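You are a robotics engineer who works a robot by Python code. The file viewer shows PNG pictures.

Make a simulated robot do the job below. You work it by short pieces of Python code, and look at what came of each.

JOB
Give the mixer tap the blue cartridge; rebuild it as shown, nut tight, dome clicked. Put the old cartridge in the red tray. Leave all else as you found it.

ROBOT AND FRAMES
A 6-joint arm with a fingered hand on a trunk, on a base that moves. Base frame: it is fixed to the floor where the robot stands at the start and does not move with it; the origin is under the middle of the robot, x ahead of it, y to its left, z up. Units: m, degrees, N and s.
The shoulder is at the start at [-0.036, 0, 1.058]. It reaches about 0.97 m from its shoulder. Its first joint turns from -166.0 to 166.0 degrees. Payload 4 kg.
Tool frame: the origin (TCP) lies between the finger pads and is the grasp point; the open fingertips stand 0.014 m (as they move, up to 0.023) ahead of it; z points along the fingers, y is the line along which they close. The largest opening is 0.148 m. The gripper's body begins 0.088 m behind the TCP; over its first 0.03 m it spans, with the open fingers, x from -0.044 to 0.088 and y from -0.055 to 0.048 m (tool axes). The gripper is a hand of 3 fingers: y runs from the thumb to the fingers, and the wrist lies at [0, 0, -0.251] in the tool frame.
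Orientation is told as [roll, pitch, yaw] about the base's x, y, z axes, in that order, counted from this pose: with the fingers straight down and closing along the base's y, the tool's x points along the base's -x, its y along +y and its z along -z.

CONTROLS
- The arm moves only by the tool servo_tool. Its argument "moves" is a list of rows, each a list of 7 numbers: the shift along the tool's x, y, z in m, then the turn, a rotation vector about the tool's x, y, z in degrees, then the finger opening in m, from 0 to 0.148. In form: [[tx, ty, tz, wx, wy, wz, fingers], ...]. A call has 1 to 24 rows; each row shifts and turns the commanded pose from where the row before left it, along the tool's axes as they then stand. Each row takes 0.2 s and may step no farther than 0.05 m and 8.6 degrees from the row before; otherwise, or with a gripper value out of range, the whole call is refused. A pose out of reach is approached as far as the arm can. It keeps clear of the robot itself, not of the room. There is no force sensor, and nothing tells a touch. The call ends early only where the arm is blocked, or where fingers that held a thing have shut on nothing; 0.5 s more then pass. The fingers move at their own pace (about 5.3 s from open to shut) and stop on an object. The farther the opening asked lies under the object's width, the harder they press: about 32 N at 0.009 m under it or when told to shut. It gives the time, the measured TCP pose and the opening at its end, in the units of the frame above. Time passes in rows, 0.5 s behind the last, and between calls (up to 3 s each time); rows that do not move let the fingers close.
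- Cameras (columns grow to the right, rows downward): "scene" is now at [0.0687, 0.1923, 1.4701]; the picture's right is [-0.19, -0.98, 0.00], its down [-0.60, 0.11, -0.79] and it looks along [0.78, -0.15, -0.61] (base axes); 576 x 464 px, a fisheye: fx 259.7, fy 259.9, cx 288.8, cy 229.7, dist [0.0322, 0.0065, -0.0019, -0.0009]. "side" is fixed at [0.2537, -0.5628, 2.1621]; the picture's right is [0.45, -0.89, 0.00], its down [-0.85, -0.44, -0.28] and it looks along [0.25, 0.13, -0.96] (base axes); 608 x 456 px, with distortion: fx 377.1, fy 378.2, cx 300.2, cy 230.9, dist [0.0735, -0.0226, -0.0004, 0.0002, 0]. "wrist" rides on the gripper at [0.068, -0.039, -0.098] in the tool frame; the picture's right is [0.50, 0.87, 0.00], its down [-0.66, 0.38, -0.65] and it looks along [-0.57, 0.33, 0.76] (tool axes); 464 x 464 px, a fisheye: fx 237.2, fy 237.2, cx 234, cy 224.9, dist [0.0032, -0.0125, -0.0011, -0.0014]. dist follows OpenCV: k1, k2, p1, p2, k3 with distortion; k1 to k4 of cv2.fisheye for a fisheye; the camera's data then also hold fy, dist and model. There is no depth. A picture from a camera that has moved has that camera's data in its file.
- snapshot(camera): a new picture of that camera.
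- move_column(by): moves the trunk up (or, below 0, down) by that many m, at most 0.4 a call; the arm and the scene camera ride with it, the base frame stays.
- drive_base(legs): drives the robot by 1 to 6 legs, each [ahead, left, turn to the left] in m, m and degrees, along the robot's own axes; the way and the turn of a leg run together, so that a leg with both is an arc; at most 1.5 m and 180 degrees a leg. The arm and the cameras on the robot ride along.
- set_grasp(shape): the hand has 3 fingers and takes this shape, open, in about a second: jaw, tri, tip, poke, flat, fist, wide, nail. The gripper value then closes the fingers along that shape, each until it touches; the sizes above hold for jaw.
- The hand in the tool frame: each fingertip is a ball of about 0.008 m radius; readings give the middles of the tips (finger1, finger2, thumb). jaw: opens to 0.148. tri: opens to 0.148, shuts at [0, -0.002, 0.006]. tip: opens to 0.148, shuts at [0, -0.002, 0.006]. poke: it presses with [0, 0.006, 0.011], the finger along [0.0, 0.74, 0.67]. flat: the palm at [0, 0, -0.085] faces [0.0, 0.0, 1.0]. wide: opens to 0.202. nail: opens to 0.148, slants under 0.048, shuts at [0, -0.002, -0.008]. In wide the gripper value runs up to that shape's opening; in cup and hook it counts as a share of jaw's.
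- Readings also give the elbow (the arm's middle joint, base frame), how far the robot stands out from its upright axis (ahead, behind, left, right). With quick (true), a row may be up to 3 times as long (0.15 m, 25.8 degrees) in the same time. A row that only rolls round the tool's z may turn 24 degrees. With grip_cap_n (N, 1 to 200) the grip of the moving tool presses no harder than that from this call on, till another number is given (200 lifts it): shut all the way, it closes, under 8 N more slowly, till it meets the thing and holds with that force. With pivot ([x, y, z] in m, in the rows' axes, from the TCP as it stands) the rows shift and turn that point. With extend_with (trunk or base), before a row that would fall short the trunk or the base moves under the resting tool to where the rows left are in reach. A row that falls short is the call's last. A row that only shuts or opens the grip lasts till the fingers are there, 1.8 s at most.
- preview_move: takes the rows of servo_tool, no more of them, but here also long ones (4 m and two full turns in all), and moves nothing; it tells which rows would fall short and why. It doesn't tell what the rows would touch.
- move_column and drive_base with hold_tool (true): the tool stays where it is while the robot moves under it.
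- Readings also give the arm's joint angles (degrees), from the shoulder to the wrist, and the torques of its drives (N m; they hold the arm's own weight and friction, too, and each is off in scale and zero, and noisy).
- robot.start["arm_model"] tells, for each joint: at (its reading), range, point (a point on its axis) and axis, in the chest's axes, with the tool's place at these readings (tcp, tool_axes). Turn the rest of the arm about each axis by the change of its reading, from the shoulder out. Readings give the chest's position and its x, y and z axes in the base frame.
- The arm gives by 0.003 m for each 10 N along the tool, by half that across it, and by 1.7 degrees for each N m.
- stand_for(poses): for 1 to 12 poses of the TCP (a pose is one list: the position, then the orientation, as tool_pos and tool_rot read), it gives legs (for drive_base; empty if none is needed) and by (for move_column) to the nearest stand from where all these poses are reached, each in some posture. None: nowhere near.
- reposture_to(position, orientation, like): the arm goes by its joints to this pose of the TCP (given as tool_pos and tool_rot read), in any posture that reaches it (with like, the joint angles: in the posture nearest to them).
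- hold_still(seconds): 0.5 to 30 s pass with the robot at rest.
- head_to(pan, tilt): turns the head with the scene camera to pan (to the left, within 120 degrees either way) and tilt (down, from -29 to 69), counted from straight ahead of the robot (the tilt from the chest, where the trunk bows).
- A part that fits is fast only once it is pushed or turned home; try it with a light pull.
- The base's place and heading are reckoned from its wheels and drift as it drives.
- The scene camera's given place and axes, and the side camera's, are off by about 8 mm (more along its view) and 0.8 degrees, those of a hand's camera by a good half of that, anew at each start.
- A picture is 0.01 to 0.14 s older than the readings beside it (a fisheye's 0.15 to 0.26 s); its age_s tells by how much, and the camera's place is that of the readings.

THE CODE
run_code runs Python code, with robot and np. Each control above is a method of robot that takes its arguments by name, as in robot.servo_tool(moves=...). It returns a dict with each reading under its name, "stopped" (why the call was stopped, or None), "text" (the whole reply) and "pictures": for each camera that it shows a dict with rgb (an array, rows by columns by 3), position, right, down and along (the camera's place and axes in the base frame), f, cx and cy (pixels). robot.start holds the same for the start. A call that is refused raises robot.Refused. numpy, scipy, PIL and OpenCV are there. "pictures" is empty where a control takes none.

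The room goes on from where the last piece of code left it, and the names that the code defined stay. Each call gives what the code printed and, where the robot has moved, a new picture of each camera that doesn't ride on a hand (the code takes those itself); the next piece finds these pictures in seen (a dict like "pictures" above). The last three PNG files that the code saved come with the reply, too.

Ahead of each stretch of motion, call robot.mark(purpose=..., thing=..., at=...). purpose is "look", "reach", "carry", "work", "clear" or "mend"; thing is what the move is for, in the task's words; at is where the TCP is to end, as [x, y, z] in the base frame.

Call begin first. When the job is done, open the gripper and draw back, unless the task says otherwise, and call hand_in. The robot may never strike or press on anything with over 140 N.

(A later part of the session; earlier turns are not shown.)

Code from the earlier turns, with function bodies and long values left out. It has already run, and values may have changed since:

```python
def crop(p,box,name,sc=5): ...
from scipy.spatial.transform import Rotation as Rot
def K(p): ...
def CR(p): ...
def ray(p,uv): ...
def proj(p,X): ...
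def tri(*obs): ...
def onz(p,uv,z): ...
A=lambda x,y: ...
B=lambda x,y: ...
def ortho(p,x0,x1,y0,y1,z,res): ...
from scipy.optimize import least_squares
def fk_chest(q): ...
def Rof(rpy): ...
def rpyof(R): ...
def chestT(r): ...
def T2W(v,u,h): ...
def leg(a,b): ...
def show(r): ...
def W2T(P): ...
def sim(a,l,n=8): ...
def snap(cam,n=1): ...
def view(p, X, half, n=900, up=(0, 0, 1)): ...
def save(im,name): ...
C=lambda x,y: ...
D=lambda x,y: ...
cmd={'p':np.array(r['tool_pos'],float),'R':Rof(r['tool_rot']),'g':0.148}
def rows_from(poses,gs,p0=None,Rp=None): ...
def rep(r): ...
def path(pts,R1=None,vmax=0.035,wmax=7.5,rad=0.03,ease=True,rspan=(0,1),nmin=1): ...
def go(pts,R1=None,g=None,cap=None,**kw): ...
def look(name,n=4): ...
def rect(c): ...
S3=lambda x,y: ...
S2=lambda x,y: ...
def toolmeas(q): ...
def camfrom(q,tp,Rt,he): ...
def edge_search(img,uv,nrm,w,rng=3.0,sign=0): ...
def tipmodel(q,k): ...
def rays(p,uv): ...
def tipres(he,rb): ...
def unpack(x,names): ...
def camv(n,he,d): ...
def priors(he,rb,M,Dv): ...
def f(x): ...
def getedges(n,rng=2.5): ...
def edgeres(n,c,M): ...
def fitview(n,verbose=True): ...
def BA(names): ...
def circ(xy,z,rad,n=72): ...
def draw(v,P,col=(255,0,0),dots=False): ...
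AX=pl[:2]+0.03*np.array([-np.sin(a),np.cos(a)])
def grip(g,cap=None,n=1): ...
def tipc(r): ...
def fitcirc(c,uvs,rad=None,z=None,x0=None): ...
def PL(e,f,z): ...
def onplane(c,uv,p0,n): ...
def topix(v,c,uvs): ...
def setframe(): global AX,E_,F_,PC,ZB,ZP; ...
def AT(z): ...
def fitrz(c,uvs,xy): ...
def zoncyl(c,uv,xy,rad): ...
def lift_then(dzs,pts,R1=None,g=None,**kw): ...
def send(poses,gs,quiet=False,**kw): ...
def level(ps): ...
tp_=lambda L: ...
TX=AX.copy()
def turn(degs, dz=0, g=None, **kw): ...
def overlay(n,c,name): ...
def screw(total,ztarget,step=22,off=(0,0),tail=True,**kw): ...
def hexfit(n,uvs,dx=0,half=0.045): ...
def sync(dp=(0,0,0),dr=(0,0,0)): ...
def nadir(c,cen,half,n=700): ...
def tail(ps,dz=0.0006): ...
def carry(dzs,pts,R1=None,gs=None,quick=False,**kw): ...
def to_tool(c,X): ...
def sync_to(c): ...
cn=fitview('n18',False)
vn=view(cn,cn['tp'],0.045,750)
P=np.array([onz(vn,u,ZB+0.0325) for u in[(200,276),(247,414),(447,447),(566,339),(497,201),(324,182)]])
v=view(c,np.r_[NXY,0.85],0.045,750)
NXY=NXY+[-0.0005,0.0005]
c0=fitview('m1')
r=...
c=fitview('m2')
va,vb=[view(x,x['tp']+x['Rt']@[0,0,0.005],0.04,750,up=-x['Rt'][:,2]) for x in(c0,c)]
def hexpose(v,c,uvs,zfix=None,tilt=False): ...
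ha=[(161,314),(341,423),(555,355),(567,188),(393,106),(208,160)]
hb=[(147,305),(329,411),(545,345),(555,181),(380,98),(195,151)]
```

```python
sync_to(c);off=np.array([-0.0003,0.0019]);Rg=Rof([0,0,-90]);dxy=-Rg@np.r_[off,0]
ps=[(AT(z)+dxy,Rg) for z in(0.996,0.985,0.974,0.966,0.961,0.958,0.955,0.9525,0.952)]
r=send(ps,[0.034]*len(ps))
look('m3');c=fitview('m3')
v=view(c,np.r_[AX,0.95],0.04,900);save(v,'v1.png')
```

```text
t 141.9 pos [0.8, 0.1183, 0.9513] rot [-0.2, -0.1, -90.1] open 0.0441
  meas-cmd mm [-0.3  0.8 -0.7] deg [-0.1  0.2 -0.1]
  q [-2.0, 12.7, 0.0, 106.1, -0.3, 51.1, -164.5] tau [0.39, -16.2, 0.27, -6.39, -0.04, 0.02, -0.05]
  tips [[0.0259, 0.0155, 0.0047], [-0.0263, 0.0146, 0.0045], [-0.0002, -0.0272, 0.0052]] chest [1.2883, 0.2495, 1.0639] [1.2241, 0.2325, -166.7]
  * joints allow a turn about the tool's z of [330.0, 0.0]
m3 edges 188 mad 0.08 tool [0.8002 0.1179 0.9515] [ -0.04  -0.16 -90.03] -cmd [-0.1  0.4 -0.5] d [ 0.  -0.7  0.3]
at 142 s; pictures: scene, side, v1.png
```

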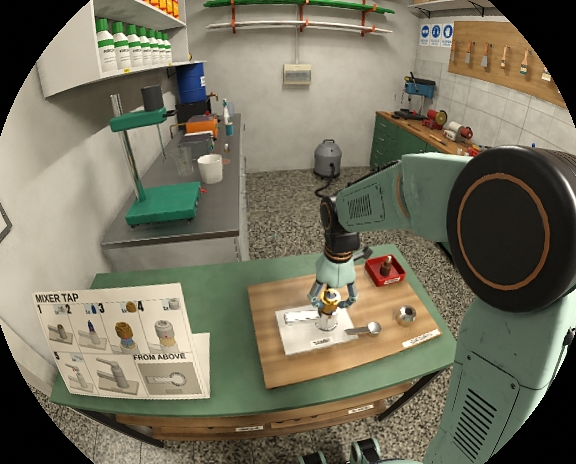

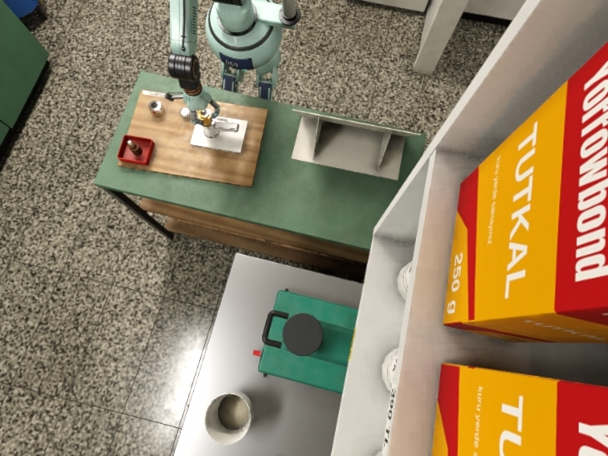

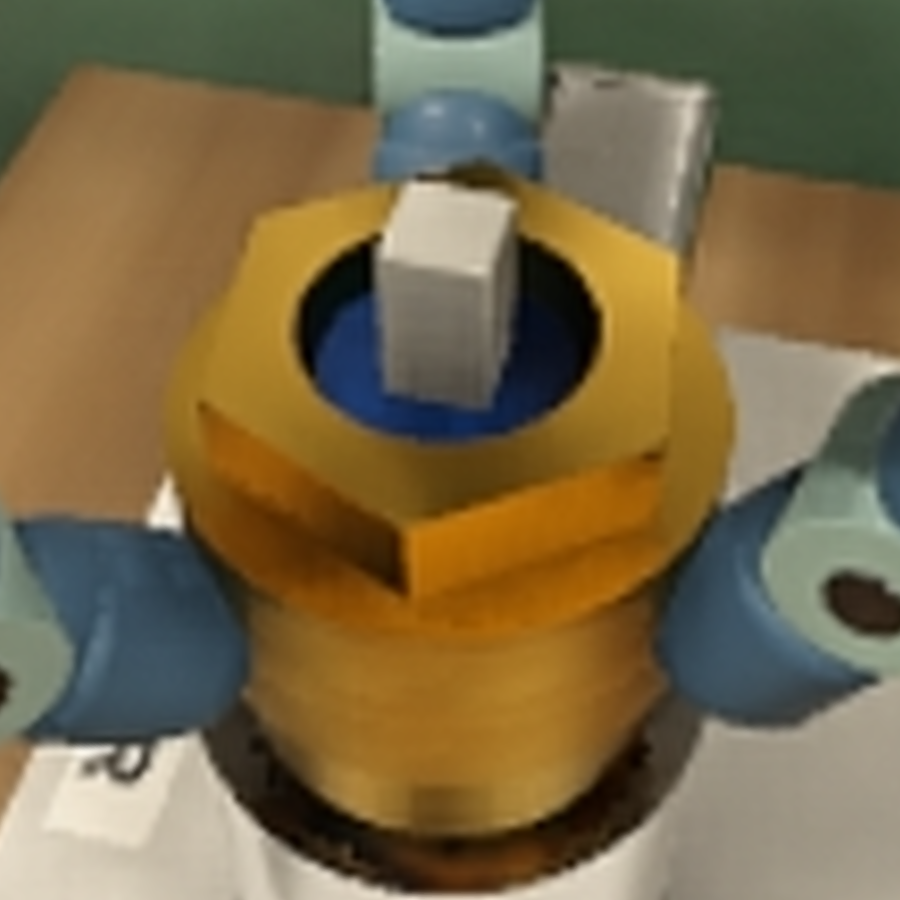

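```python
robot.mark(purpose='work',thing='nut: screw it on tight',at=AT(0.94).tolist())
ps=[(AT(z)+dxy,Rg) for z in(0.949,0.946,0.9435,0.9425)]
r=send(ps,[0.034]*len(ps))
look('m4');c0=fitview('m4')
if r['tool_pos'][2]<0.948:
    r=screw(-325,0.9415,step=18,off=off);print(tipc(r))
    look('m5');c1=fitview('m5')
else: c1=c0
va,vb=[view(c,c['tp'],0.045,750) for c in(c0,c1)]
save(np.hstack([va['rgb'],vb['rgb']]),'v1.png')
```

```text
t 142.9 pos [0.8003, 0.1176, 0.945] rot [-0.2, -0.2, -90.1] open 0.0441
  meas-cmd mm [0.  0.1 2.5] deg [-0.2  0.2 -0.1]
  q [-2.0, 13.3, 0.0, 106.5, -0.2, 50.0, -164.5] tau [1.82, -12.76, 0.39, -4.93, -0.63, 0.05, -0.02]
  tips [[0.0259, 0.0155, 0.0047], [-0.0263, 0.0146, 0.0045], [-0.0002, -0.0272, 0.0052]] chest [1.2885, 0.2494, 1.064] [1.224, 0.2325, -166.7]
  * joints allow a turn about the tool's z of [330.0, 0.0]
m4 edges 190 mad 0.08 tool [0.8003 0.1175 0.9433] [ -0.07  -0.17 -90.02] -cmd [ 0.1 -0.   0.8] d [-0.6 -0.1 -1.5]
t 147.4 pos [0.8016, 0.1165, 0.9431] rot [-0.1, -0.1, -55.4] open 0.0442
  meas-cmd mm [1.1 0.1 1.6] deg [-0.14  0.03 -0.4 ]
  q [-2.3, 13.4, 0.0, 106.6, -0.5, 49.8, 161.1] tau [0.18, -12.76, 0.44, -4.39, 0.0, 0.13, 0.08]
  tips [[0.0262, 0.0149, 0.0052], [-0.0243, 0.0156, 0.005], [-0.0002, -0.0272, 0.0052]] chest [1.2885, 0.2496, 1.0639] [1.224, 0.2325, -166.7]
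  * joints allow a turn about the tool's z of [10.0, -330.0]
(array([0.8, 1.5]), np.float64(28.7))
m5 edges 223 mad 0.09 tool [0.8003 0.1159 0.9417] [ -0.11  -0.01 -53.66] -cmd [-0.1 -0.5  0.2] d [-0.8 -0.8 -0.6]
at 147 s; pictures: scene, side, v1.png
```

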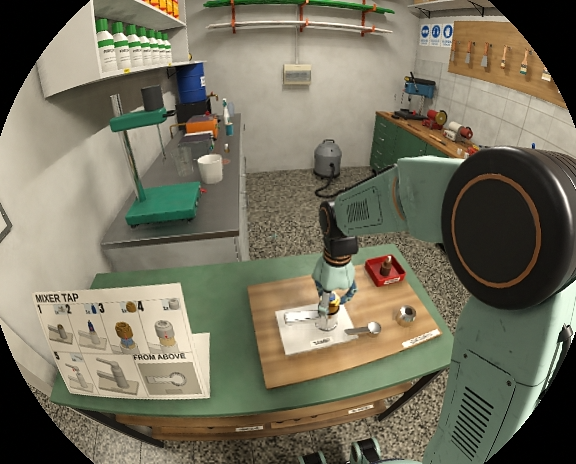

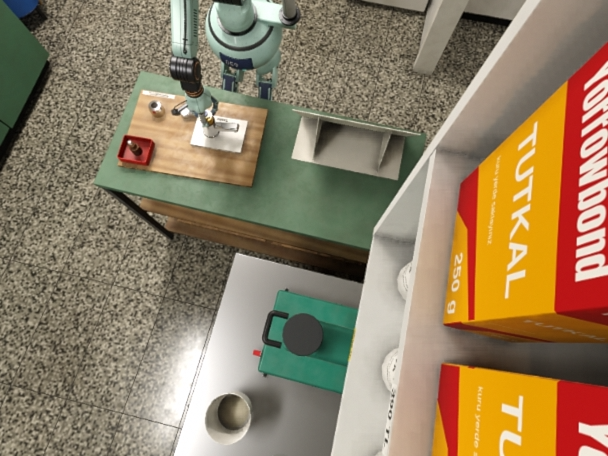

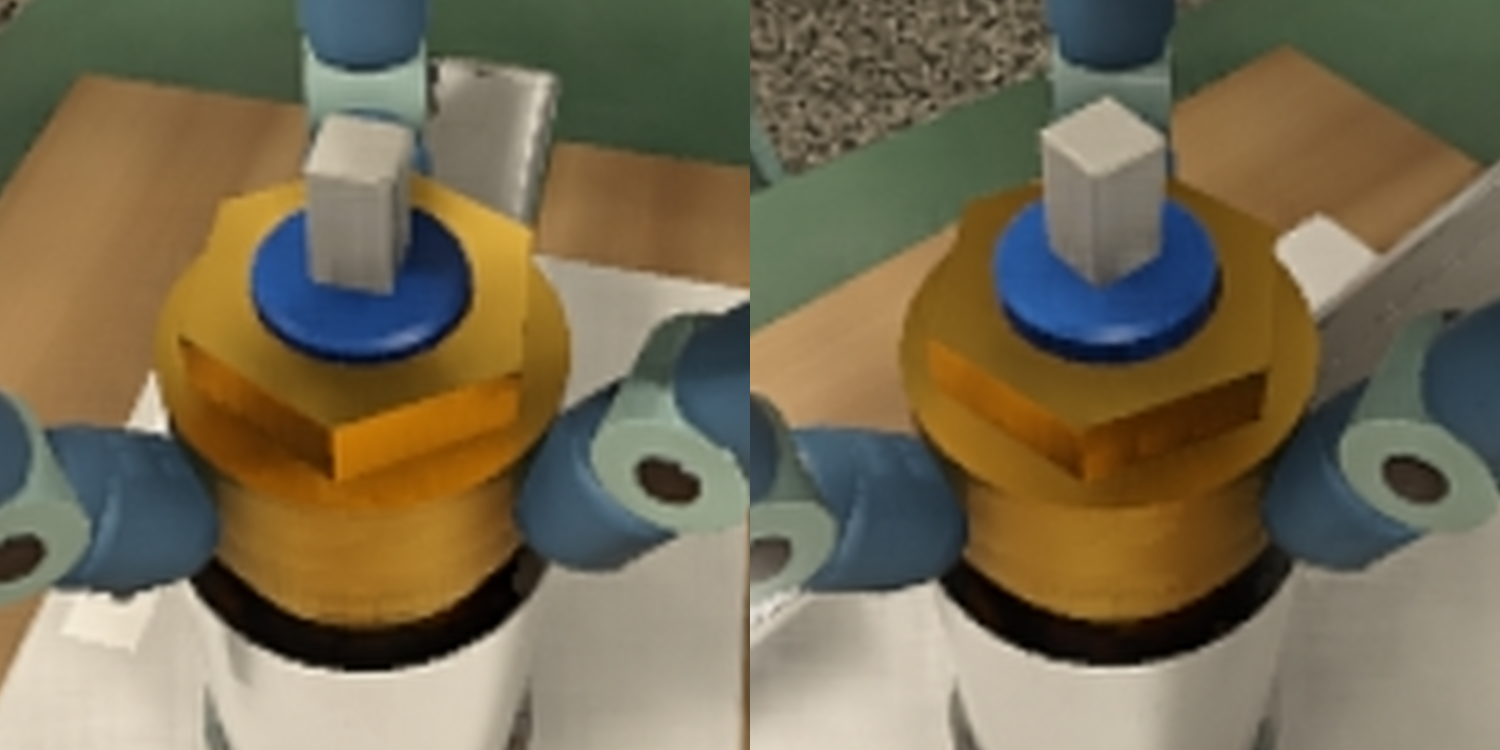

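```python
hexfit('m4',[(179,338),(334,430),(523,373),(534,233),(222,202)])
hexfit('m5',[(928,340),(1081,429),(1268,372),(1275,231),(967,201)],750)
def restroke(z0):
    send([(AT(z0),cmd['R'])]*2,[0.056]*2,quiet=True)
    screw(325,z0,tail=False,quiet=True)
    r=grip(0.034);o=np.clip(tipc(r)[0]/1000*0.7,-0.0015,0.0015);print('off',o);return o
o=restroke(0.943);r=screw(-325,0.9415,off=o)
look('m6');c0=fitview('m6')
o=restroke(0.9422);r=screw(-325,0.9408,off=o)
look('m7');c1=fitview('m7')
va,vb=[view(c,c['tp'],0.045,750) for c in(c0,c1)]
save(np.hstack([va['rgb'],vb['rgb']]),'v1.png')
```

```text
m4 [0.021  0.9583] [-0.1 -0.3  0.4  0.2 -0.2] [52.9 51.9 50.4 49.7 51. ]
m5 [0.0208 0.9569] [-0.2 -0.2  0.5 -0.1  0.1] [30.8 28.9 26.9 27.  27.6]
t 152.9 pos [0.8014, 0.1171, 0.9414] rot [0.0, -0.1, -90.2] open 0.0452
  meas-cmd mm [-0.8 -0.1 -1.6] deg [-0.1  0.  -0.2]
  q [-2.1, 13.4, 0.0, 106.9, -0.3, 49.7, -164.4] tau [-0.16, -16.07, 0.95, -6.79, 0.05, 0.39, 0.0]
  tips [[0.0245, 0.0147, 0.0047], [-0.0247, 0.0148, 0.0049], [-0.0002, -0.0278, 0.0048]] chest [1.2881, 0.2496, 1.0639] [1.224, 0.2325, -166.7]
  * joints allow a turn about the tool's z of [330.0, 0.0]
off [-0.00007  0.00042]
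t 156.7 pos [0.8019, 0.1178, 0.9387] rot [0.1, -0.2, -55.3] open 0.045
  meas-cmd mm [ 0.1  0.7 -2.8] deg [-0.11 -0.2  -0.3 ]
  q [-2.1, 13.6, 0.0, 106.8, -0.3, 49.6, 160.7] tau [-0.37, -16.85, 0.9, -7.13, 0.08, -0.22, -0.03]
  tips [[0.0245, 0.0147, 0.0047], [-0.0253, 0.0134, 0.005], [-0.0002, -0.0278, 0.0048]] chest [1.2883, 0.2496, 1.0639] [1.224, 0.2325, -166.7]
  * joints allow a turn about the tool's z of [10.0, -330.0]
m6 edges 220 mad 0.08 tool [0.801  0.1176 0.9388] [  0.12  -0.19 -55.04] -cmd [-0.8  0.5 -2.7] d [-1.  -0.6 -0.1]
t 163.0 pos [0.8006, 0.119, 0.9399] rot [0.0, -0.3, -90.2] open 0.0439
  meas-cmd mm [-1.6  1.8 -2.3] deg [-0.3  0.  -0.2]
  q [-2.0, 13.5, 0.0, 106.9, 0.0, 49.5, -164.7] tau [-0.02, -16.82, 0.99, -6.72, 0.05, 0.34, -0.02]
  tips [[0.0248, 0.0153, 0.0048], [-0.0255, 0.014, 0.0047], [-0.0002, -0.0268, 0.0049]] chest [1.2881, 0.2495, 1.0639] [1.224, 0.2325, -166.7]
  * joints allow a turn about the tool's z of [330.0, 0.0]
off [-0.       0.00112]
t 166.7 pos [0.8023, 0.117, 0.9384] rot [0.0, -0.2, -55.1] open 0.0433
  meas-cmd mm [ 1.   0.4 -2.4] deg [-0.16 -0.11 -0.1 ]
  q [-2.2, 13.8, 0.0, 106.7, -0.2, 49.6, 160.5] tau [0.24, -17.66, 0.58, -8.03, 0.0, -0.25, 0.01]
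  tips [[0.0264, 0.0143, 0.0047], [-0.0255, 0.015, 0.0051], [-0.0002, -0.0268, 0.0049]] chest [1.2882, 0.2495, 1.0639] [1.224, 0.2326, -166.7]
  * joints allow a turn about the tool's z of [10.0, -330.0]
m7 edges 219 mad 0.1 tool [0.8002 0.1163 0.938 ] [  0.    -0.25 -50.6 ] -cmd [-1.1 -0.3 -2.8] d [-1.4 -0.8 -0.5]
at 167 s; pictures: scene, side, v1.png
```

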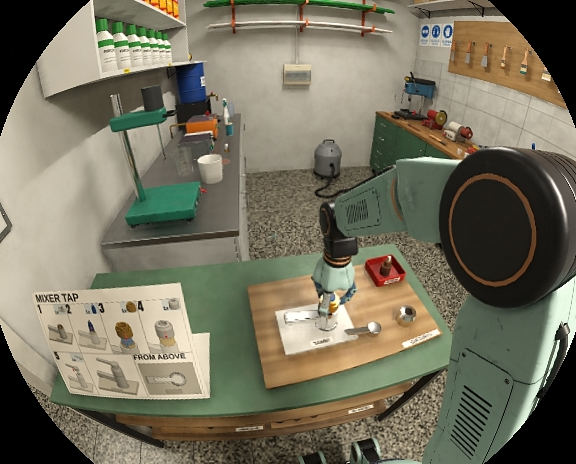

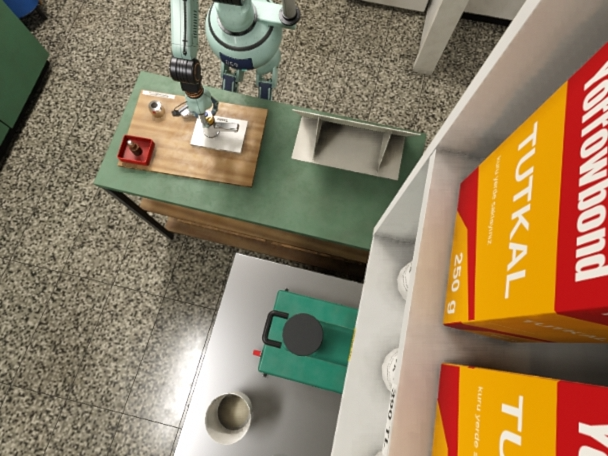

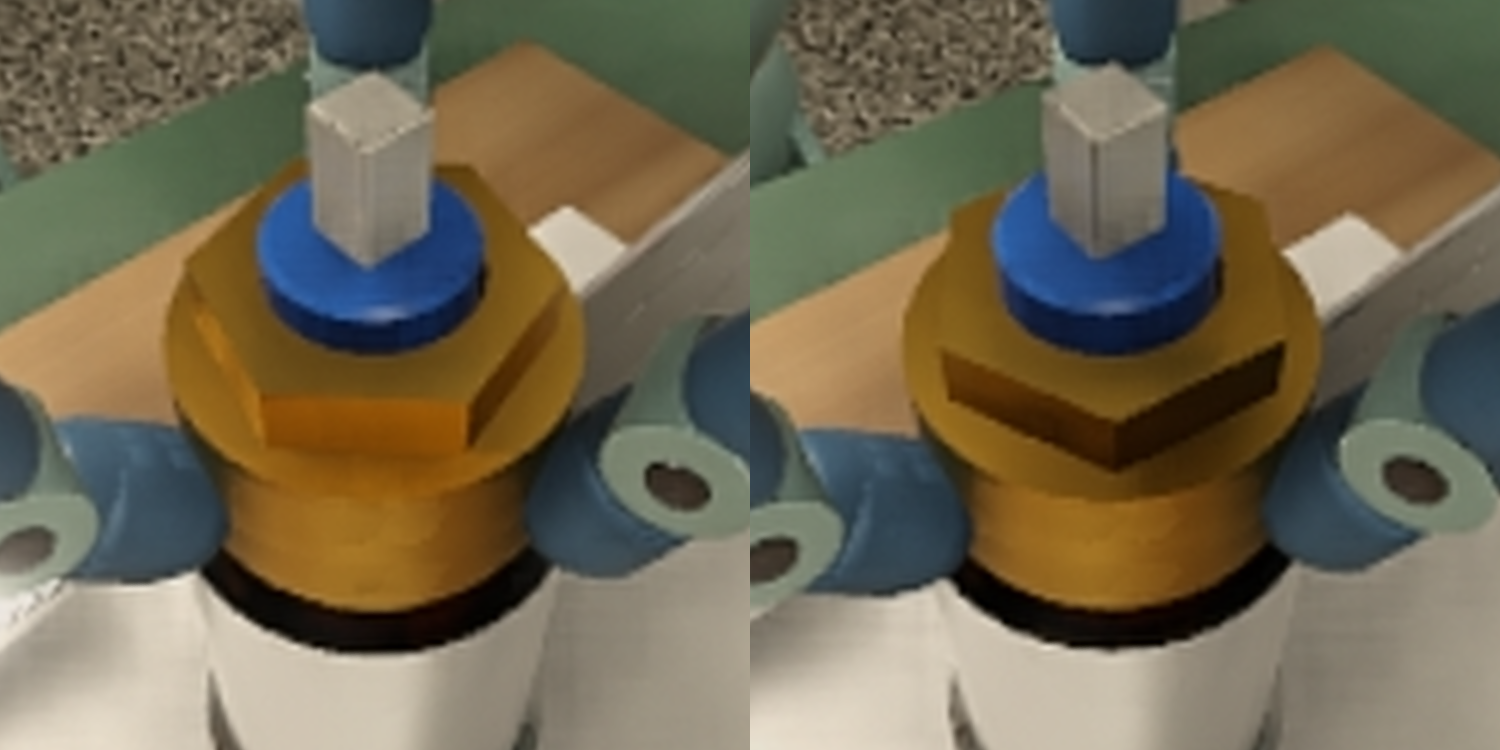

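```python
hexfit('m6',[(183,269),(261,397),(470,404),(568,280),(470,166),(297,163)])
hexfit('m7',[(941,350),(1115,421),(1286,340),(1266,201),(950,210)],750)
sync((0,0,-2.0))
o=restroke(0.9415);r=screw(-325,0.9398,off=o)
look('m8');c0=fitview('m8')
if abs(r['joint torques'][6])<0.3:
    o=restroke(0.9405);r=screw(-90,0.94,off=o,step=15)
look('m9');c1=fitview('m9')
va,vb=[view(c,c['tp'],0.045,750) for c in(c0,c1)]
save(np.hstack([va['rgb'],vb['rgb']]),'v1.png')
```

```text
m6 [0.0209 0.955 ] [-0.1 -0.1 -0.1  0.4  0.3 -0.5] [2.9 1.7 1.8 0.5 0.9 0.4]
m7 [0.0209 0.9544] [-0.1 -0.   0.1  0.2 -0.2] [42.4 40.3 38.9 39.8 41. ]
t 172.2 pos [0.802, 0.1163, 0.9419] rot [0.0, -0.1, -90.0] open 0.0454
  meas-cmd mm [-0.2 -0.9  0.4] deg [-0.1  0.   0. ]
  q [-2.1, 13.3, 0.0, 106.9, -0.2, 49.7, -164.6] tau [0.29, -16.12, 0.45, -6.78, 0.2, 0.14, -0.05]
  tips [[0.0235, 0.0132, 0.0054], [-0.0239, 0.0151, 0.0049], [-0.0001, -0.0281, 0.0053]] chest [1.2882, 0.2496, 1.0639] [1.224, 0.2326, -166.7]
  * joints allow a turn about the tool's z of [330.0, 0.0]
off [-0.00056 -0.00021]
t 175.9 pos [0.8018, 0.1189, 0.9414] rot [0.0, -0.3, -55.0] open 0.0458
  meas-cmd mm [-0.2  1.1  1.6] deg [-0.25 -0.17 -0.  ]
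  q [-2.0, 13.5, 0.0, 106.9, -0.2, 49.6, 160.3] tau [0.99, -17.19, 0.44, -7.33, 0.02, 0.07, 0.0]
  tips [[0.0235, 0.0132, 0.0054], [-0.0251, 0.0144, 0.005], [0.0001, -0.0288, 0.0048]] chest [1.2883, 0.2495, 1.0639] [1.224, 0.2325, -166.7]
  * joints allow a turn about the tool's z of [10.0, -330.0]
m8 edges 219 mad 0.08 tool [0.8012 0.1181 0.9396] [  0.01  -0.22 -53.96] -cmd [-0.8  0.3 -0.2] d [-1.5 -0.6 -1. ]
t 182.2 pos [0.8024, 0.1178, 0.9416] rot [0.1, -0.3, -89.8] open 0.0452
  meas-cmd mm [0.2 0.6 1.1] deg [-0.3 -0.1  0.2]
  q [-2.0, 13.5, 0.0, 106.7, 0.0, 49.7, -164.9] tau [0.8, -16.05, 0.7, -6.9, -0.26, 0.11, 0.0]
  tips [[0.0252, 0.0153, 0.0051], [-0.0235, 0.0137, 0.0043], [0.0003, -0.0283, 0.0054]] chest [1.2883, 0.2494, 1.0639] [1.224, 0.2325, -166.7]
  * joints allow a turn about the tool's z of [330.0, 0.0]
off [0.00091 0.     ]
t 184.0 pos [0.8009, 0.1176, 0.9399] rot [0.0, 0.1, -180.0] open 0.0451
  meas-cmd mm [-0.4  0.4 -0.1] deg [ 0.  -0.1 -0. ]
  q [-2.2, 13.6, 0.0, 106.7, -0.5, 49.6, -74.3] tau [-1.55, -17.14, 0.42, -7.36, 0.63, -0.1, -0.01]
  tips [[0.0252, 0.0153, 0.0051], [-0.0235, 0.0137, 0.0043], [0.0003, -0.0283, 0.0054]] chest [1.2883, 0.2499, 1.0639] [1.2241, 0.2326, -166.7]
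  * joints allow a turn about the tool's z of [240.0, -90.0]
m9 edges 183 mad 0.07 tool [0.8016 0.1174 0.9396] [   0.04   -0.15 -177.76] -cmd [ 0.4  0.1 -0.4] d [ 0.3 -0.2 -0.7]
at 184 s; pictures: scene, side, v1.png
```

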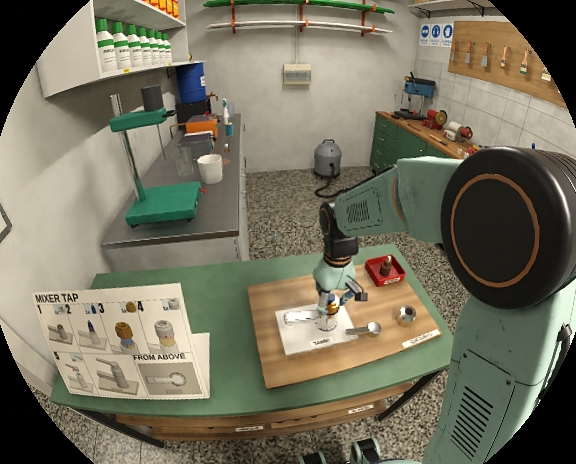

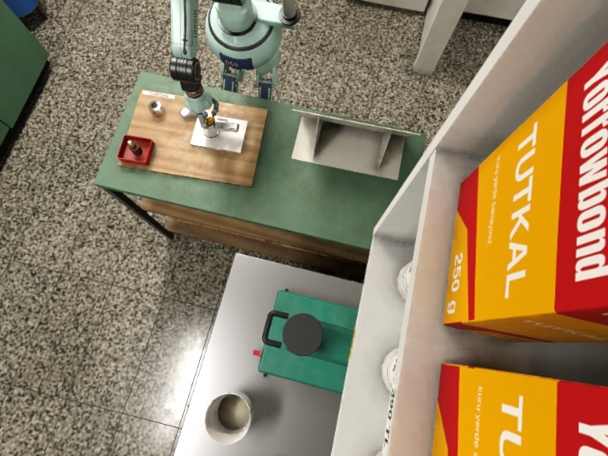

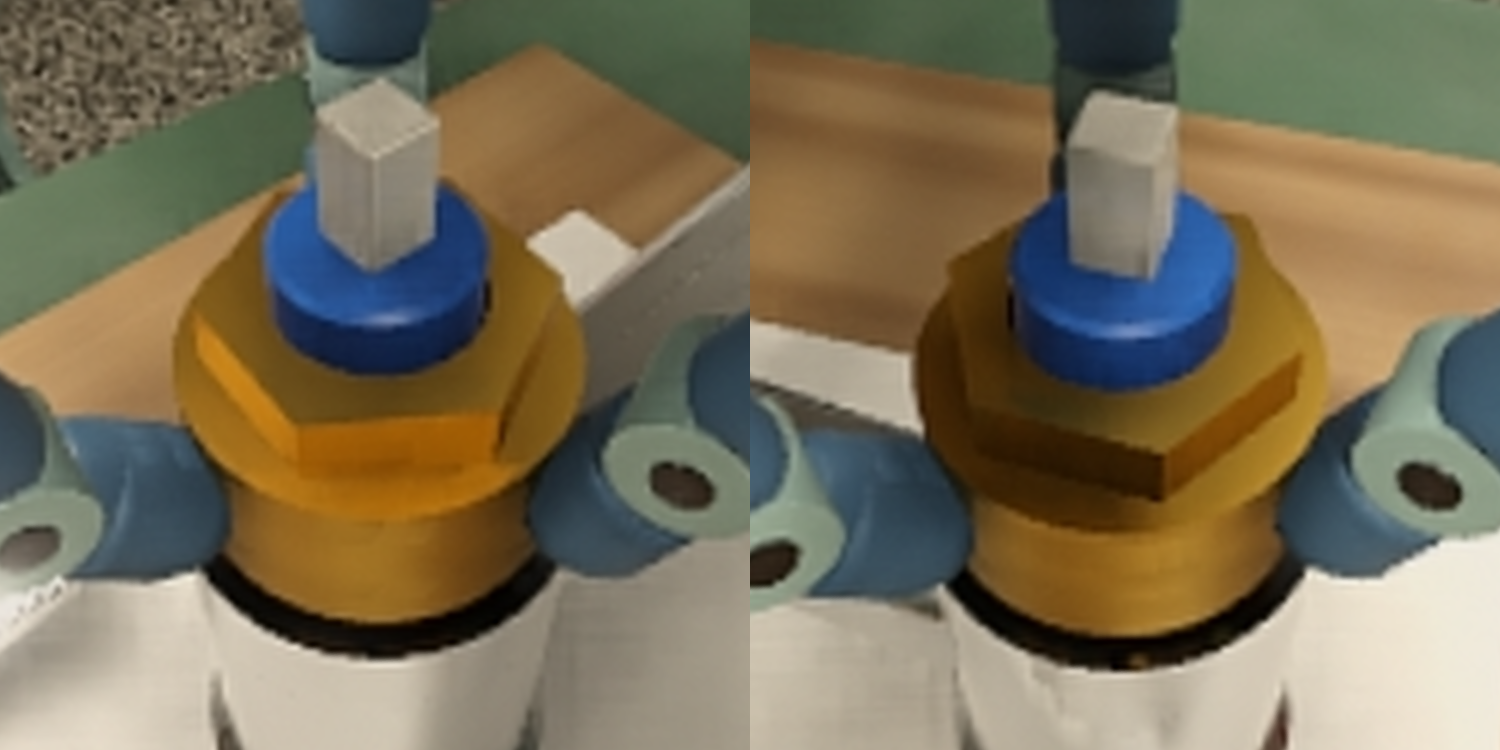

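```python
hexfit('m8',[(192,312),(296,425),(498,412),(564,276)])
hexfit('m9',[(947,266),(969,409),(1165,455),(1302,352),(1251,214)],750)
tot=1390
for i in range(10):
    r=screw(-10,0.94,off=o,step=8.4,tail=False,quiet=True);tot+=10
    e=Rot.from_matrix(Rof(r['tool_rot'])@cmd['R'].T).as_rotvec(degrees=True)[2]
    print(tot,r['joint torques'],round(e,2),r['opening'])
    if r['stopped'] or r['joint torques'][6]>0.35: break
look('m10');c2=fitview('m10')
va,vb=[view(c,c['tp'],0.045,750) for c in(c1,c2)]
save(np.hstack([va['rgb'],vb['rgb']]),'v1.png')
```

```text
m8 [0.0209 0.9531] [-0.2 -0.2  0.3  0.1] [14.8 11.3  9.9 10.3]
m9 [0.021  0.9524] [-0.3  0.4 -0.  -0.4  0.3] [44.8 44.8 43.2 41.2 44.6]
1400 [-0.41, -16.77, 0.04, -7.3, 0.1, 0.07, -0.03] 0.3 0.0451
1410 [0.19, -17.0, 0.23, -6.79, -0.07, -0.06, 0.04] 0.2 0.0451
1420 [0.2, -15.56, 0.67, -6.8, 0.0, 0.13, 0.0] 0.1 0.0451
1430 [0.26, -17.17, 0.68, -6.8, 0.04, 0.0, 0.01] 0.2 0.0451
1440 [-2.16, -16.86, 0.68, -7.38, 0.55, -0.11, -0.02] 0.1 0.0451
1450 [-0.64, -17.59, 0.35, -7.12, 0.64, -0.26, 0.05] 0.2 0.0451
1460 [-0.03, -17.58, 0.2, -7.3, 0.03, -0.13, 0.08] 0.3 0.0451
1470 [-0.54, -17.7, 0.26, -8.14, 0.62, -0.91, 0.2] 0.4 0.0451
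1480 [-1.05, -17.54, 0.84, -7.34, 0.97, -0.35, 0.4] 0.7 0.0451
m10 edges 182 mad 0.08 tool [0.8025 0.1182 0.9395] [-0.08  0.21 92.58] -cmd [ 0.3  0.  -0.5] d [-0.1 -0.2 -0.6]
at 192 s; pictures: scene, side, v1.png
```

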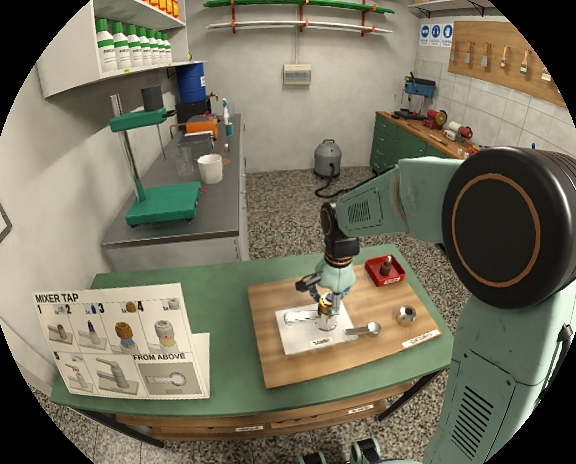

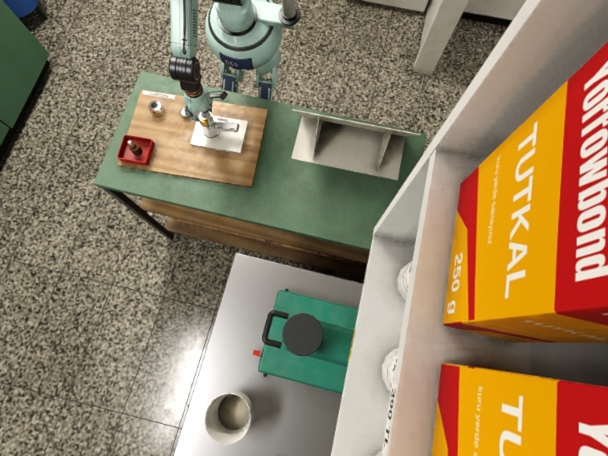

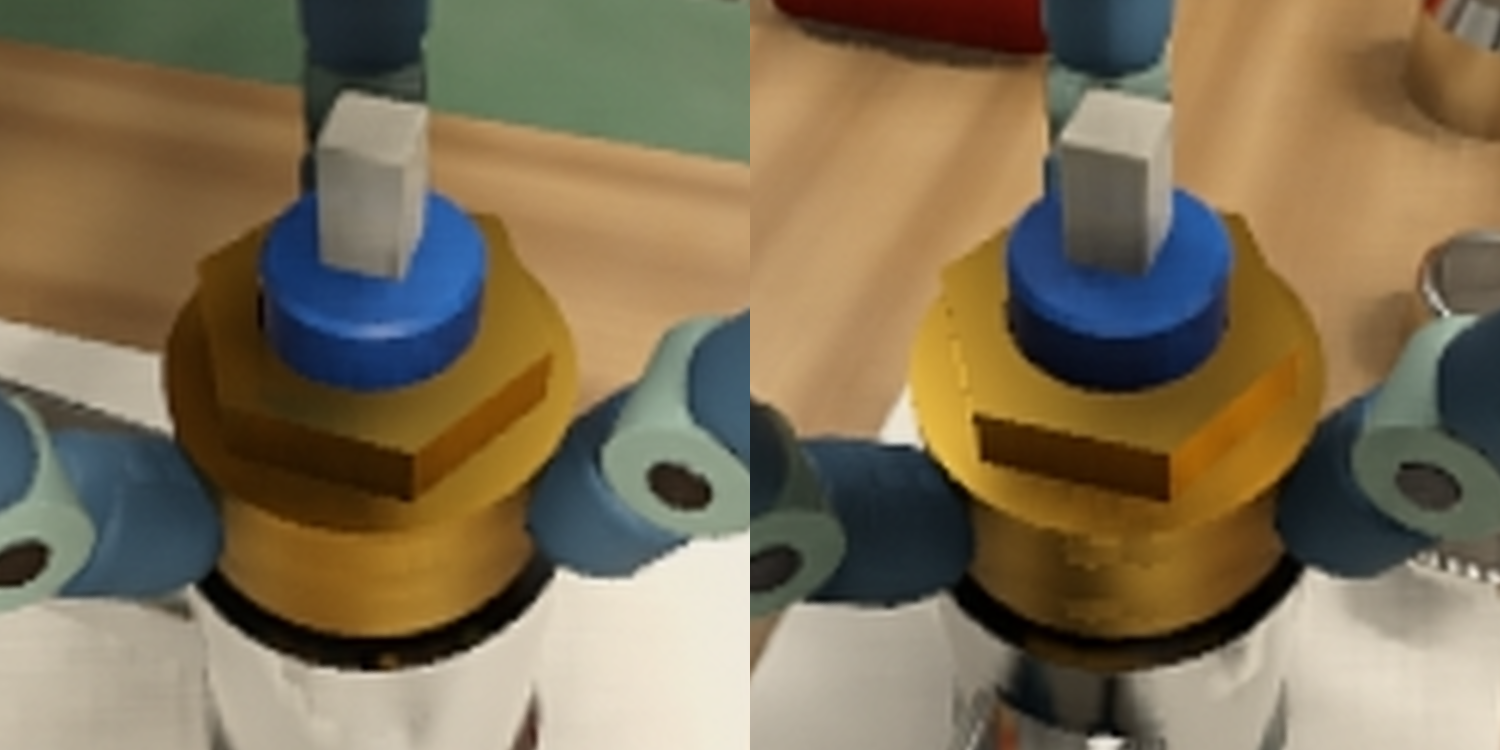

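```python
hexfit('m10',[(940,270),(975,415),(1171,455),(1300,350),(1243,213)],750)
for i in range(2):
    r=screw(-5,0.94,off=o,step=4,tail=False,quiet=True);tot+=5
    e=Rot.from_matrix(Rof(r['tool_rot'])@cmd['R'].T).as_rotvec(degrees=True)[2]
    print(tot,r['joint torques'],round(e,2),r['opening'])
    if r['stopped'] or r['joint torques'][6]>0.8: break
look('m11');c3=fitview('m11')
va,vb=[view(c,c['tp'],0.045,750) for c in(c2,c3)]
save(np.hstack([va['rgb'],vb['rgb']]),'v1.png')
```

```text
m10 [0.0209 0.9524] [ 0.   0.2  0.  -0.3  0.1] [16.8 18.3 16.5 13.1 16.7]
1485 [-0.98, -17.1, 0.45, -8.75, 0.64, -0.73, 0.42] 0.9 0.0449
1490 [-1.06, -17.86, 0.3, -7.63, 0.91, -0.38, 0.52] 1.0 0.0458
m11 edges 207 mad 0.11 tool [0.8023 0.1176 0.9394] [-0.23  0.18 82.43] -cmd [-0.1 -0.5 -0.6] d [-0.9 -0.6 -0.8]
at 194 s; pictures: scene, side, v1.png
```

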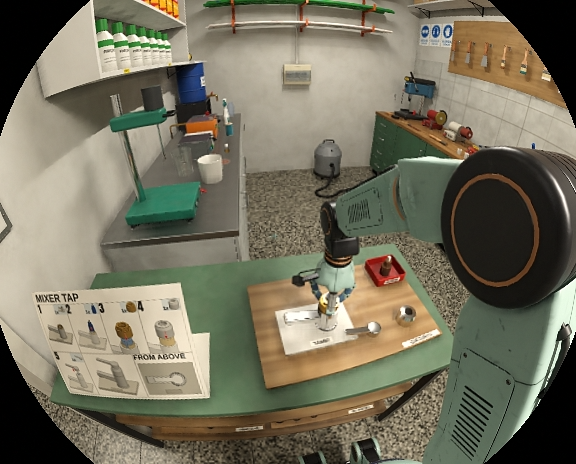

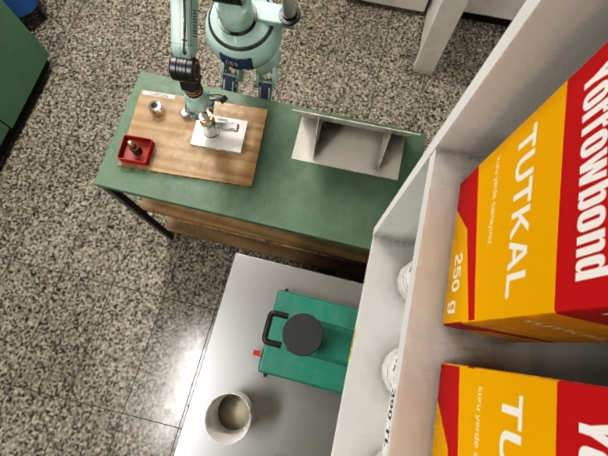

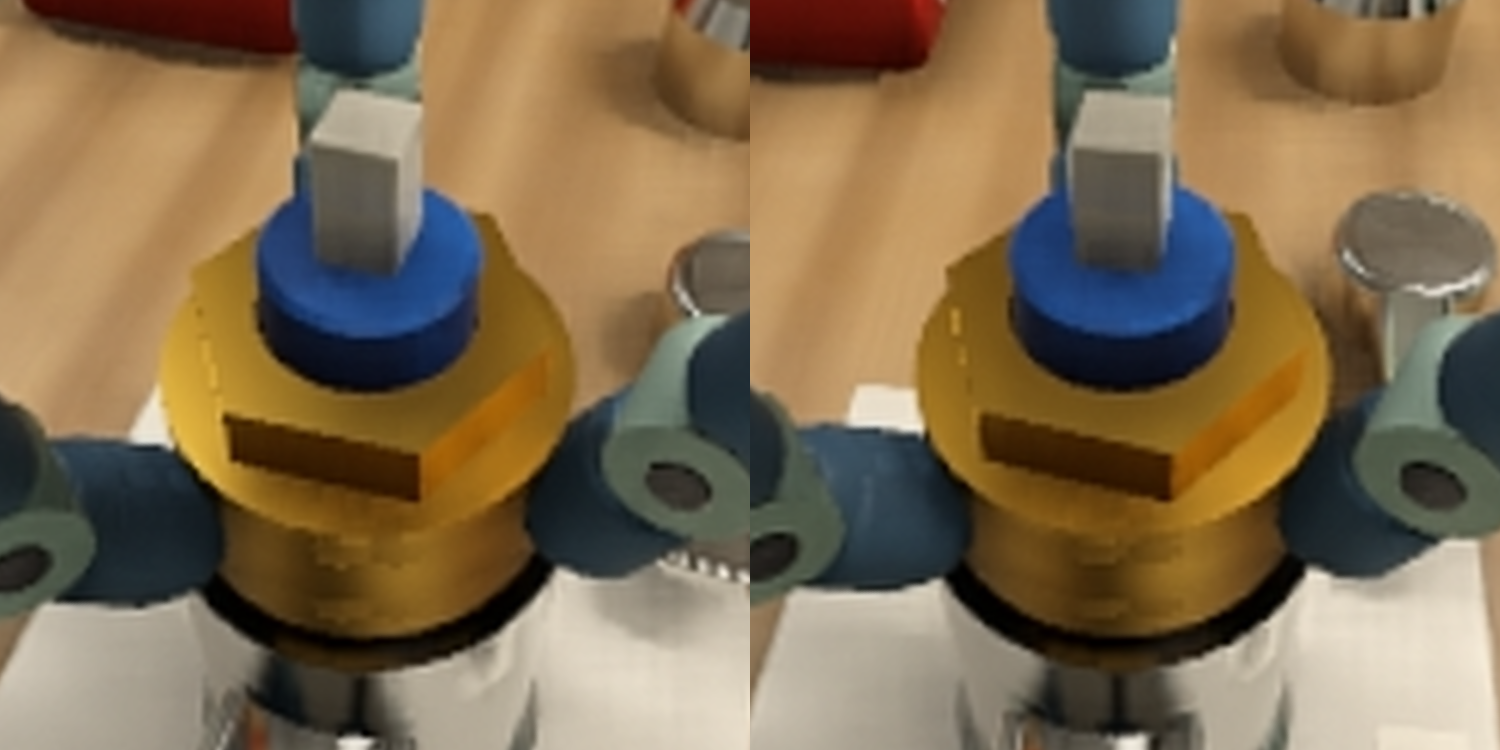

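```python
hexfit('m11',[(946,269),(977,413),(1174,455),(1305,351),(1248,213)],750)
for i in range(3):
    r=screw(-8,0.94,off=o,step=8,tail=False,quiet=True);tot+=8
    e=Rot.from_matrix(Rof(r['tool_rot'])@cmd['R'].T).as_rotvec(degrees=True)[2]
    print(tot,r['joint torques'],round(e,2),r['opening'])
    if r['stopped'] or r['joint torques'][6]>0.8: break
look('m12');c4=fitview('m12')
va,vb=[view(c,c['tp'],0.045,750) for c in(c3,c4)]
save(np.hstack([va['rgb'],vb['rgb']]),'v1.png');overlay('m12',c4,'v2.png')
```

```text
m11 [0.021  0.9521] [-0.1  0.2 -0.  -0.3  0.1] [6.2 6.7 5.6 2.1 6.2]
1498 [-1.36, -17.59, 0.61, -7.77, 1.22, -0.41, 0.69] 1.2 0.0458
1506 [0.11, -17.0, 0.45, -6.26, 0.43, 0.71, 0.54] 1.1 0.0453
1514 [0.68, -16.76, 0.78, -5.5, 0.65, 0.77, 0.76] 1.5 0.0452
m12 edges 238 mad 0.08 tool [0.8015 0.1159 0.9394] [-0.1  -0.08 57.87] -cmd [-1.2 -2.1 -0.6] d [-0.1 -0.4 -0.8]
at 196 s; pictures: scene, side, v1.png, v2.png
```

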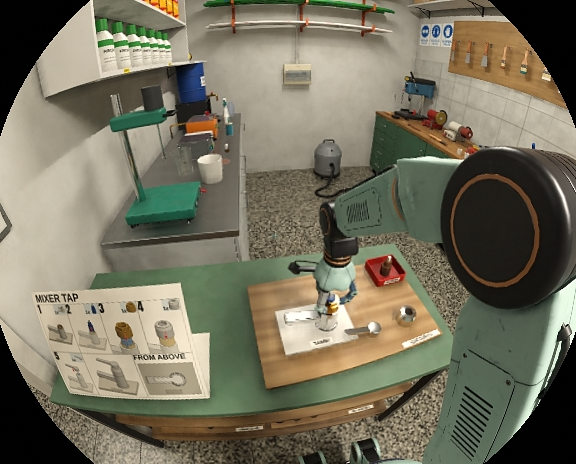

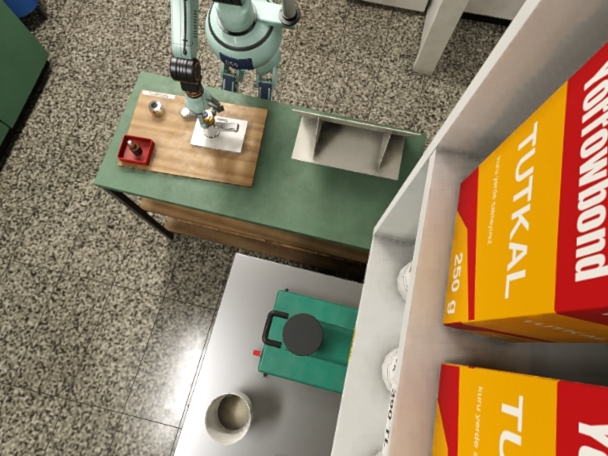

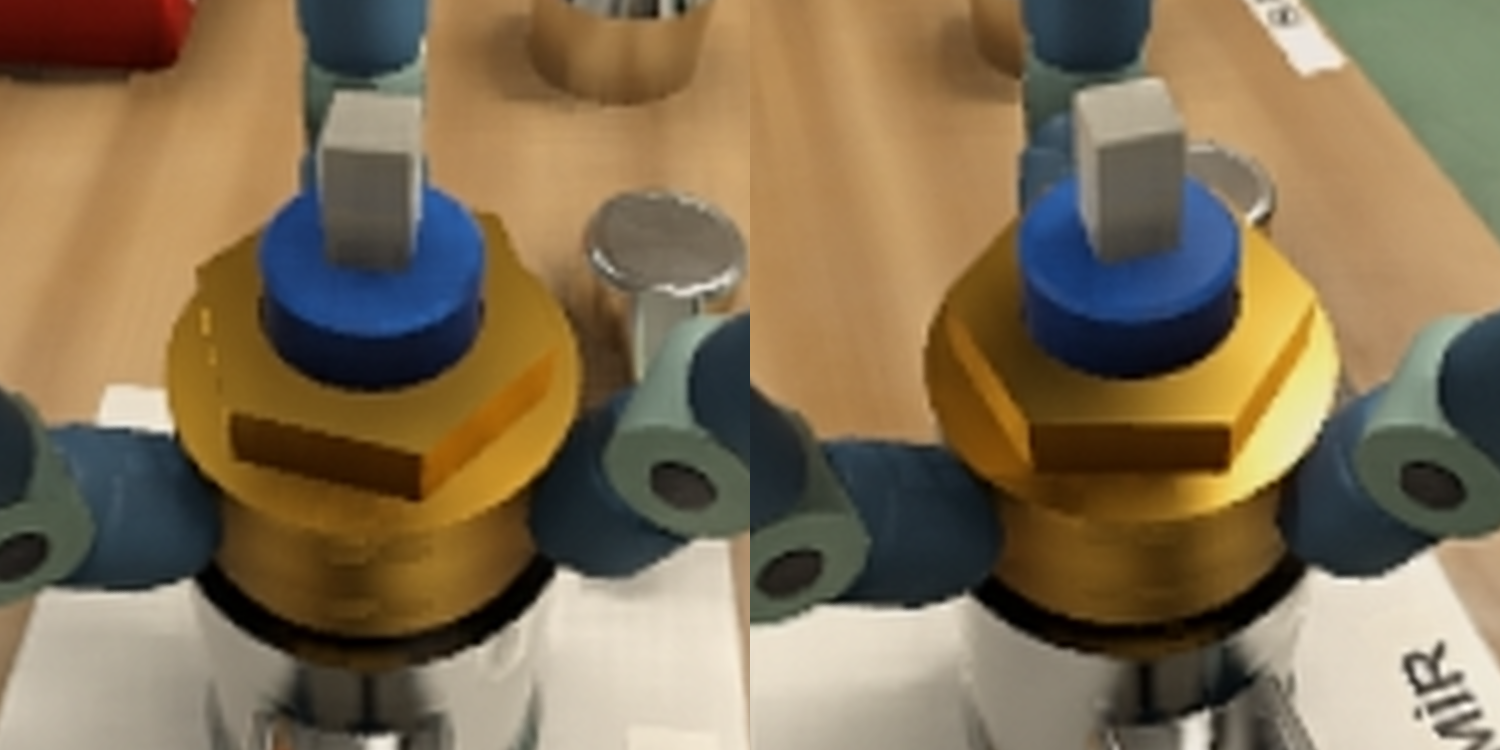

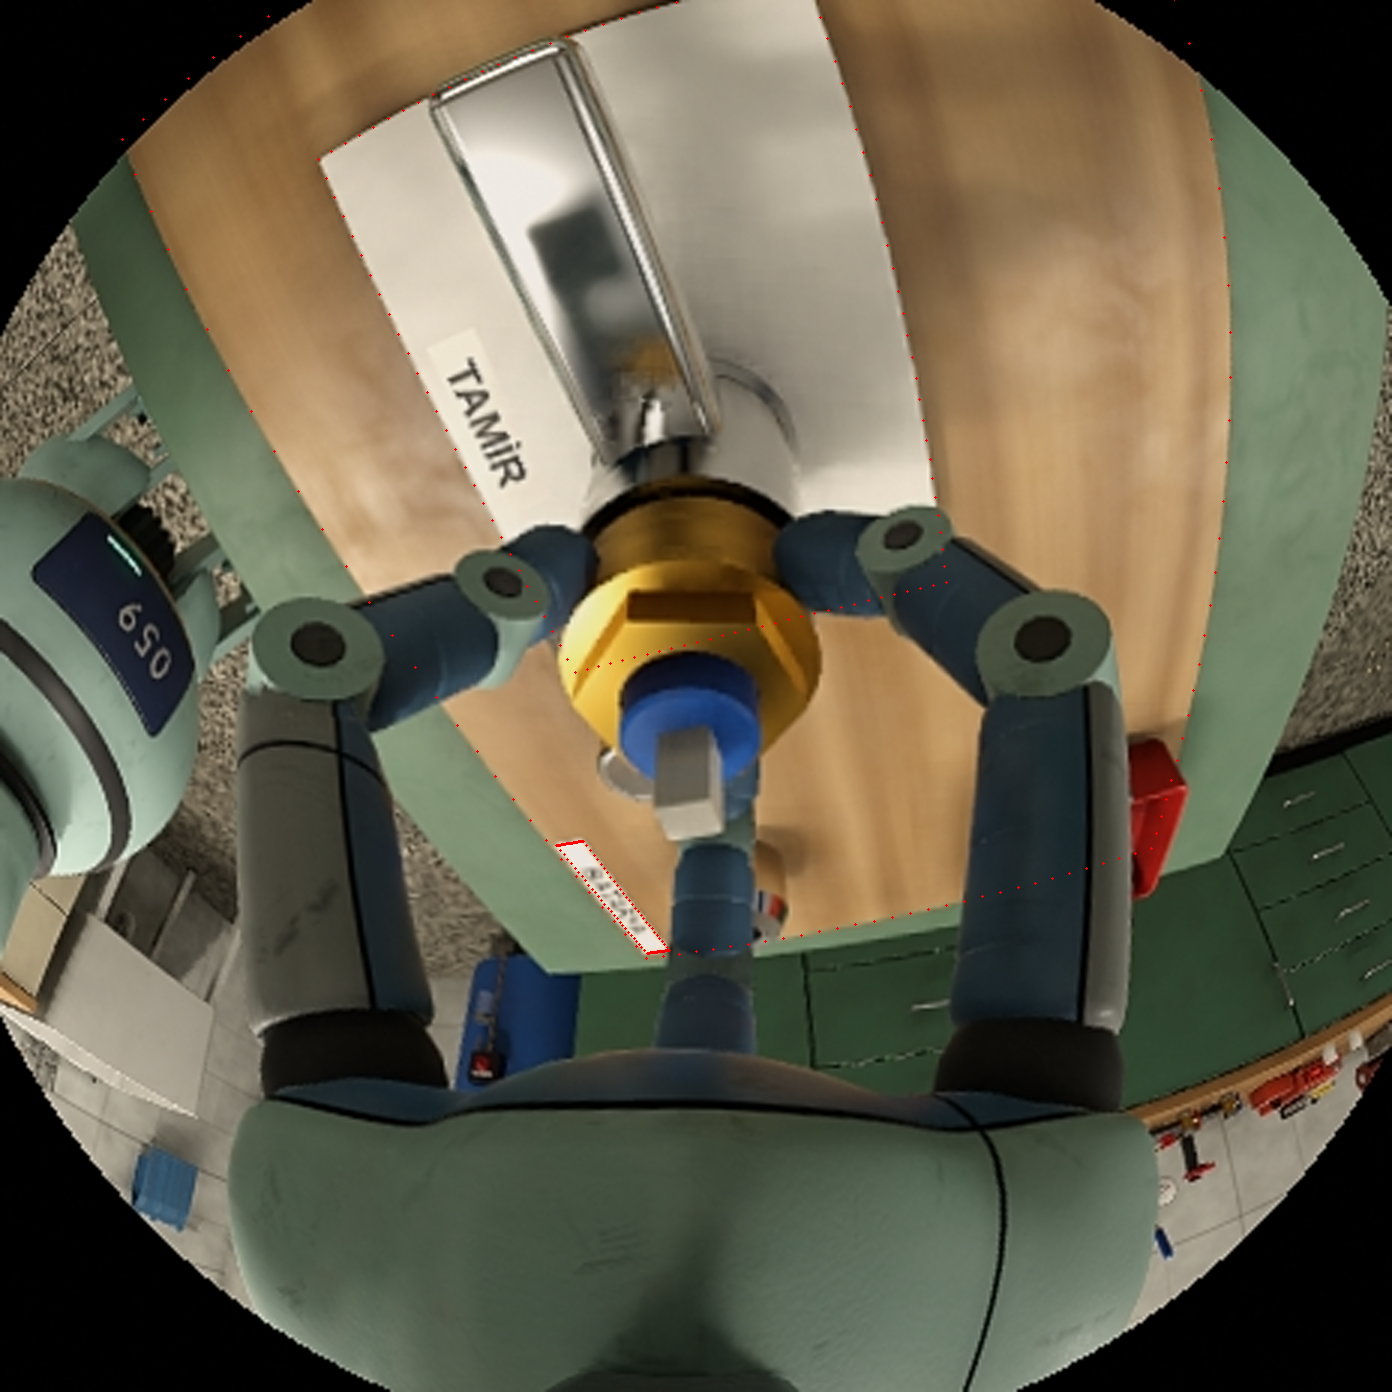

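```python
hexfit('m12',[(947,301),(1030,424),(1232,424),(1317,298)],750)
robot.mark(purpose='clear',thing='nut',at=AT(1.01).tolist())
r=send([(AT(0.9405),cmd['R'])]*2,[0.058]*2,quiet=True)
look('m13');c=fitview('m13');save(view(c,c['tp'],0.045,750),'v0.png')
cd=fitview('d4');DXY=cd['tp'][:2].copy()
robot.mark(purpose='reach',thing='dome',at=[DXY[0],DXY[1],0.848])
r=carry([0.01,0.03],[AT(1.025),np.r_[DXY,1.01],np.r_[DXY,0.897]],Rof([0,0,165.4]),gs=0.066,vmax=0.035,rad=0.035,wmax=8.4)
look('e0');c=fitview('e0')
v=view(c,np.r_[DXY,0.86],0.045,750)
for z,rad in[(ZB+0.042,0.0129),(ZB+0.0409,0.0234),(ZB+0.030,0.0273),(ZB,0.0273)]: draw(v,circ(DXY,z,rad,30),(255,0,255),True)
save(v,'v1.png')
```

```text
m12 [0.0207 0.9516] [-0.3 -0.   0.   0.2] [59.  57.2 56.7 55.8]
m13 edges 235 mad 0.08 tool [0.8022 0.1156 0.9416] [-0.08 -0.04 56.45] -cmd [ 0.  -1.6  1.1] d [ 0.3 -0.6 -0.5]
d4 edges 140 mad 0.07 tool [0.792  0.3526 0.8451] [  -0.09   -0.25 -164.91] -cmd [-1.   0.1  3.3] d [-1.1  0.7 -1.3]
t 200.9 pos [0.7912, 0.3522, 0.8959] rot [0.3, 0.1, 165.7] open 0.0659
  meas-cmd mm [-0.8 -0.4 -1.1] deg [-0.32 -0.02  0.3 ]
  q [28.0, 19.6, 0.0, 107.4, 7.2, 44.4, -95.2] tau [1.03, -17.44, 0.72, -5.3, -0.13, 0.19, -0.03]
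  tips [[0.0349, 0.0196, 0.0056], [-0.0362, 0.0197, 0.006], [0.0001, -0.0406, 0.0063]] chest [1.2883, 0.2496, 1.0639] [1.2241, 0.2325, -166.7]
  * joints allow a turn about the tool's z of [260.0, -70.0]
e0 edges 194 mad 0.08 tool [0.7916 0.3519 0.8967] [  0.34  -0.18 165.33] -cmd [-0.4 -0.7 -0.3] d [ 0.4 -0.6  0.3]
at 201 s; pictures: scene, side, v0.png, v1.png
```

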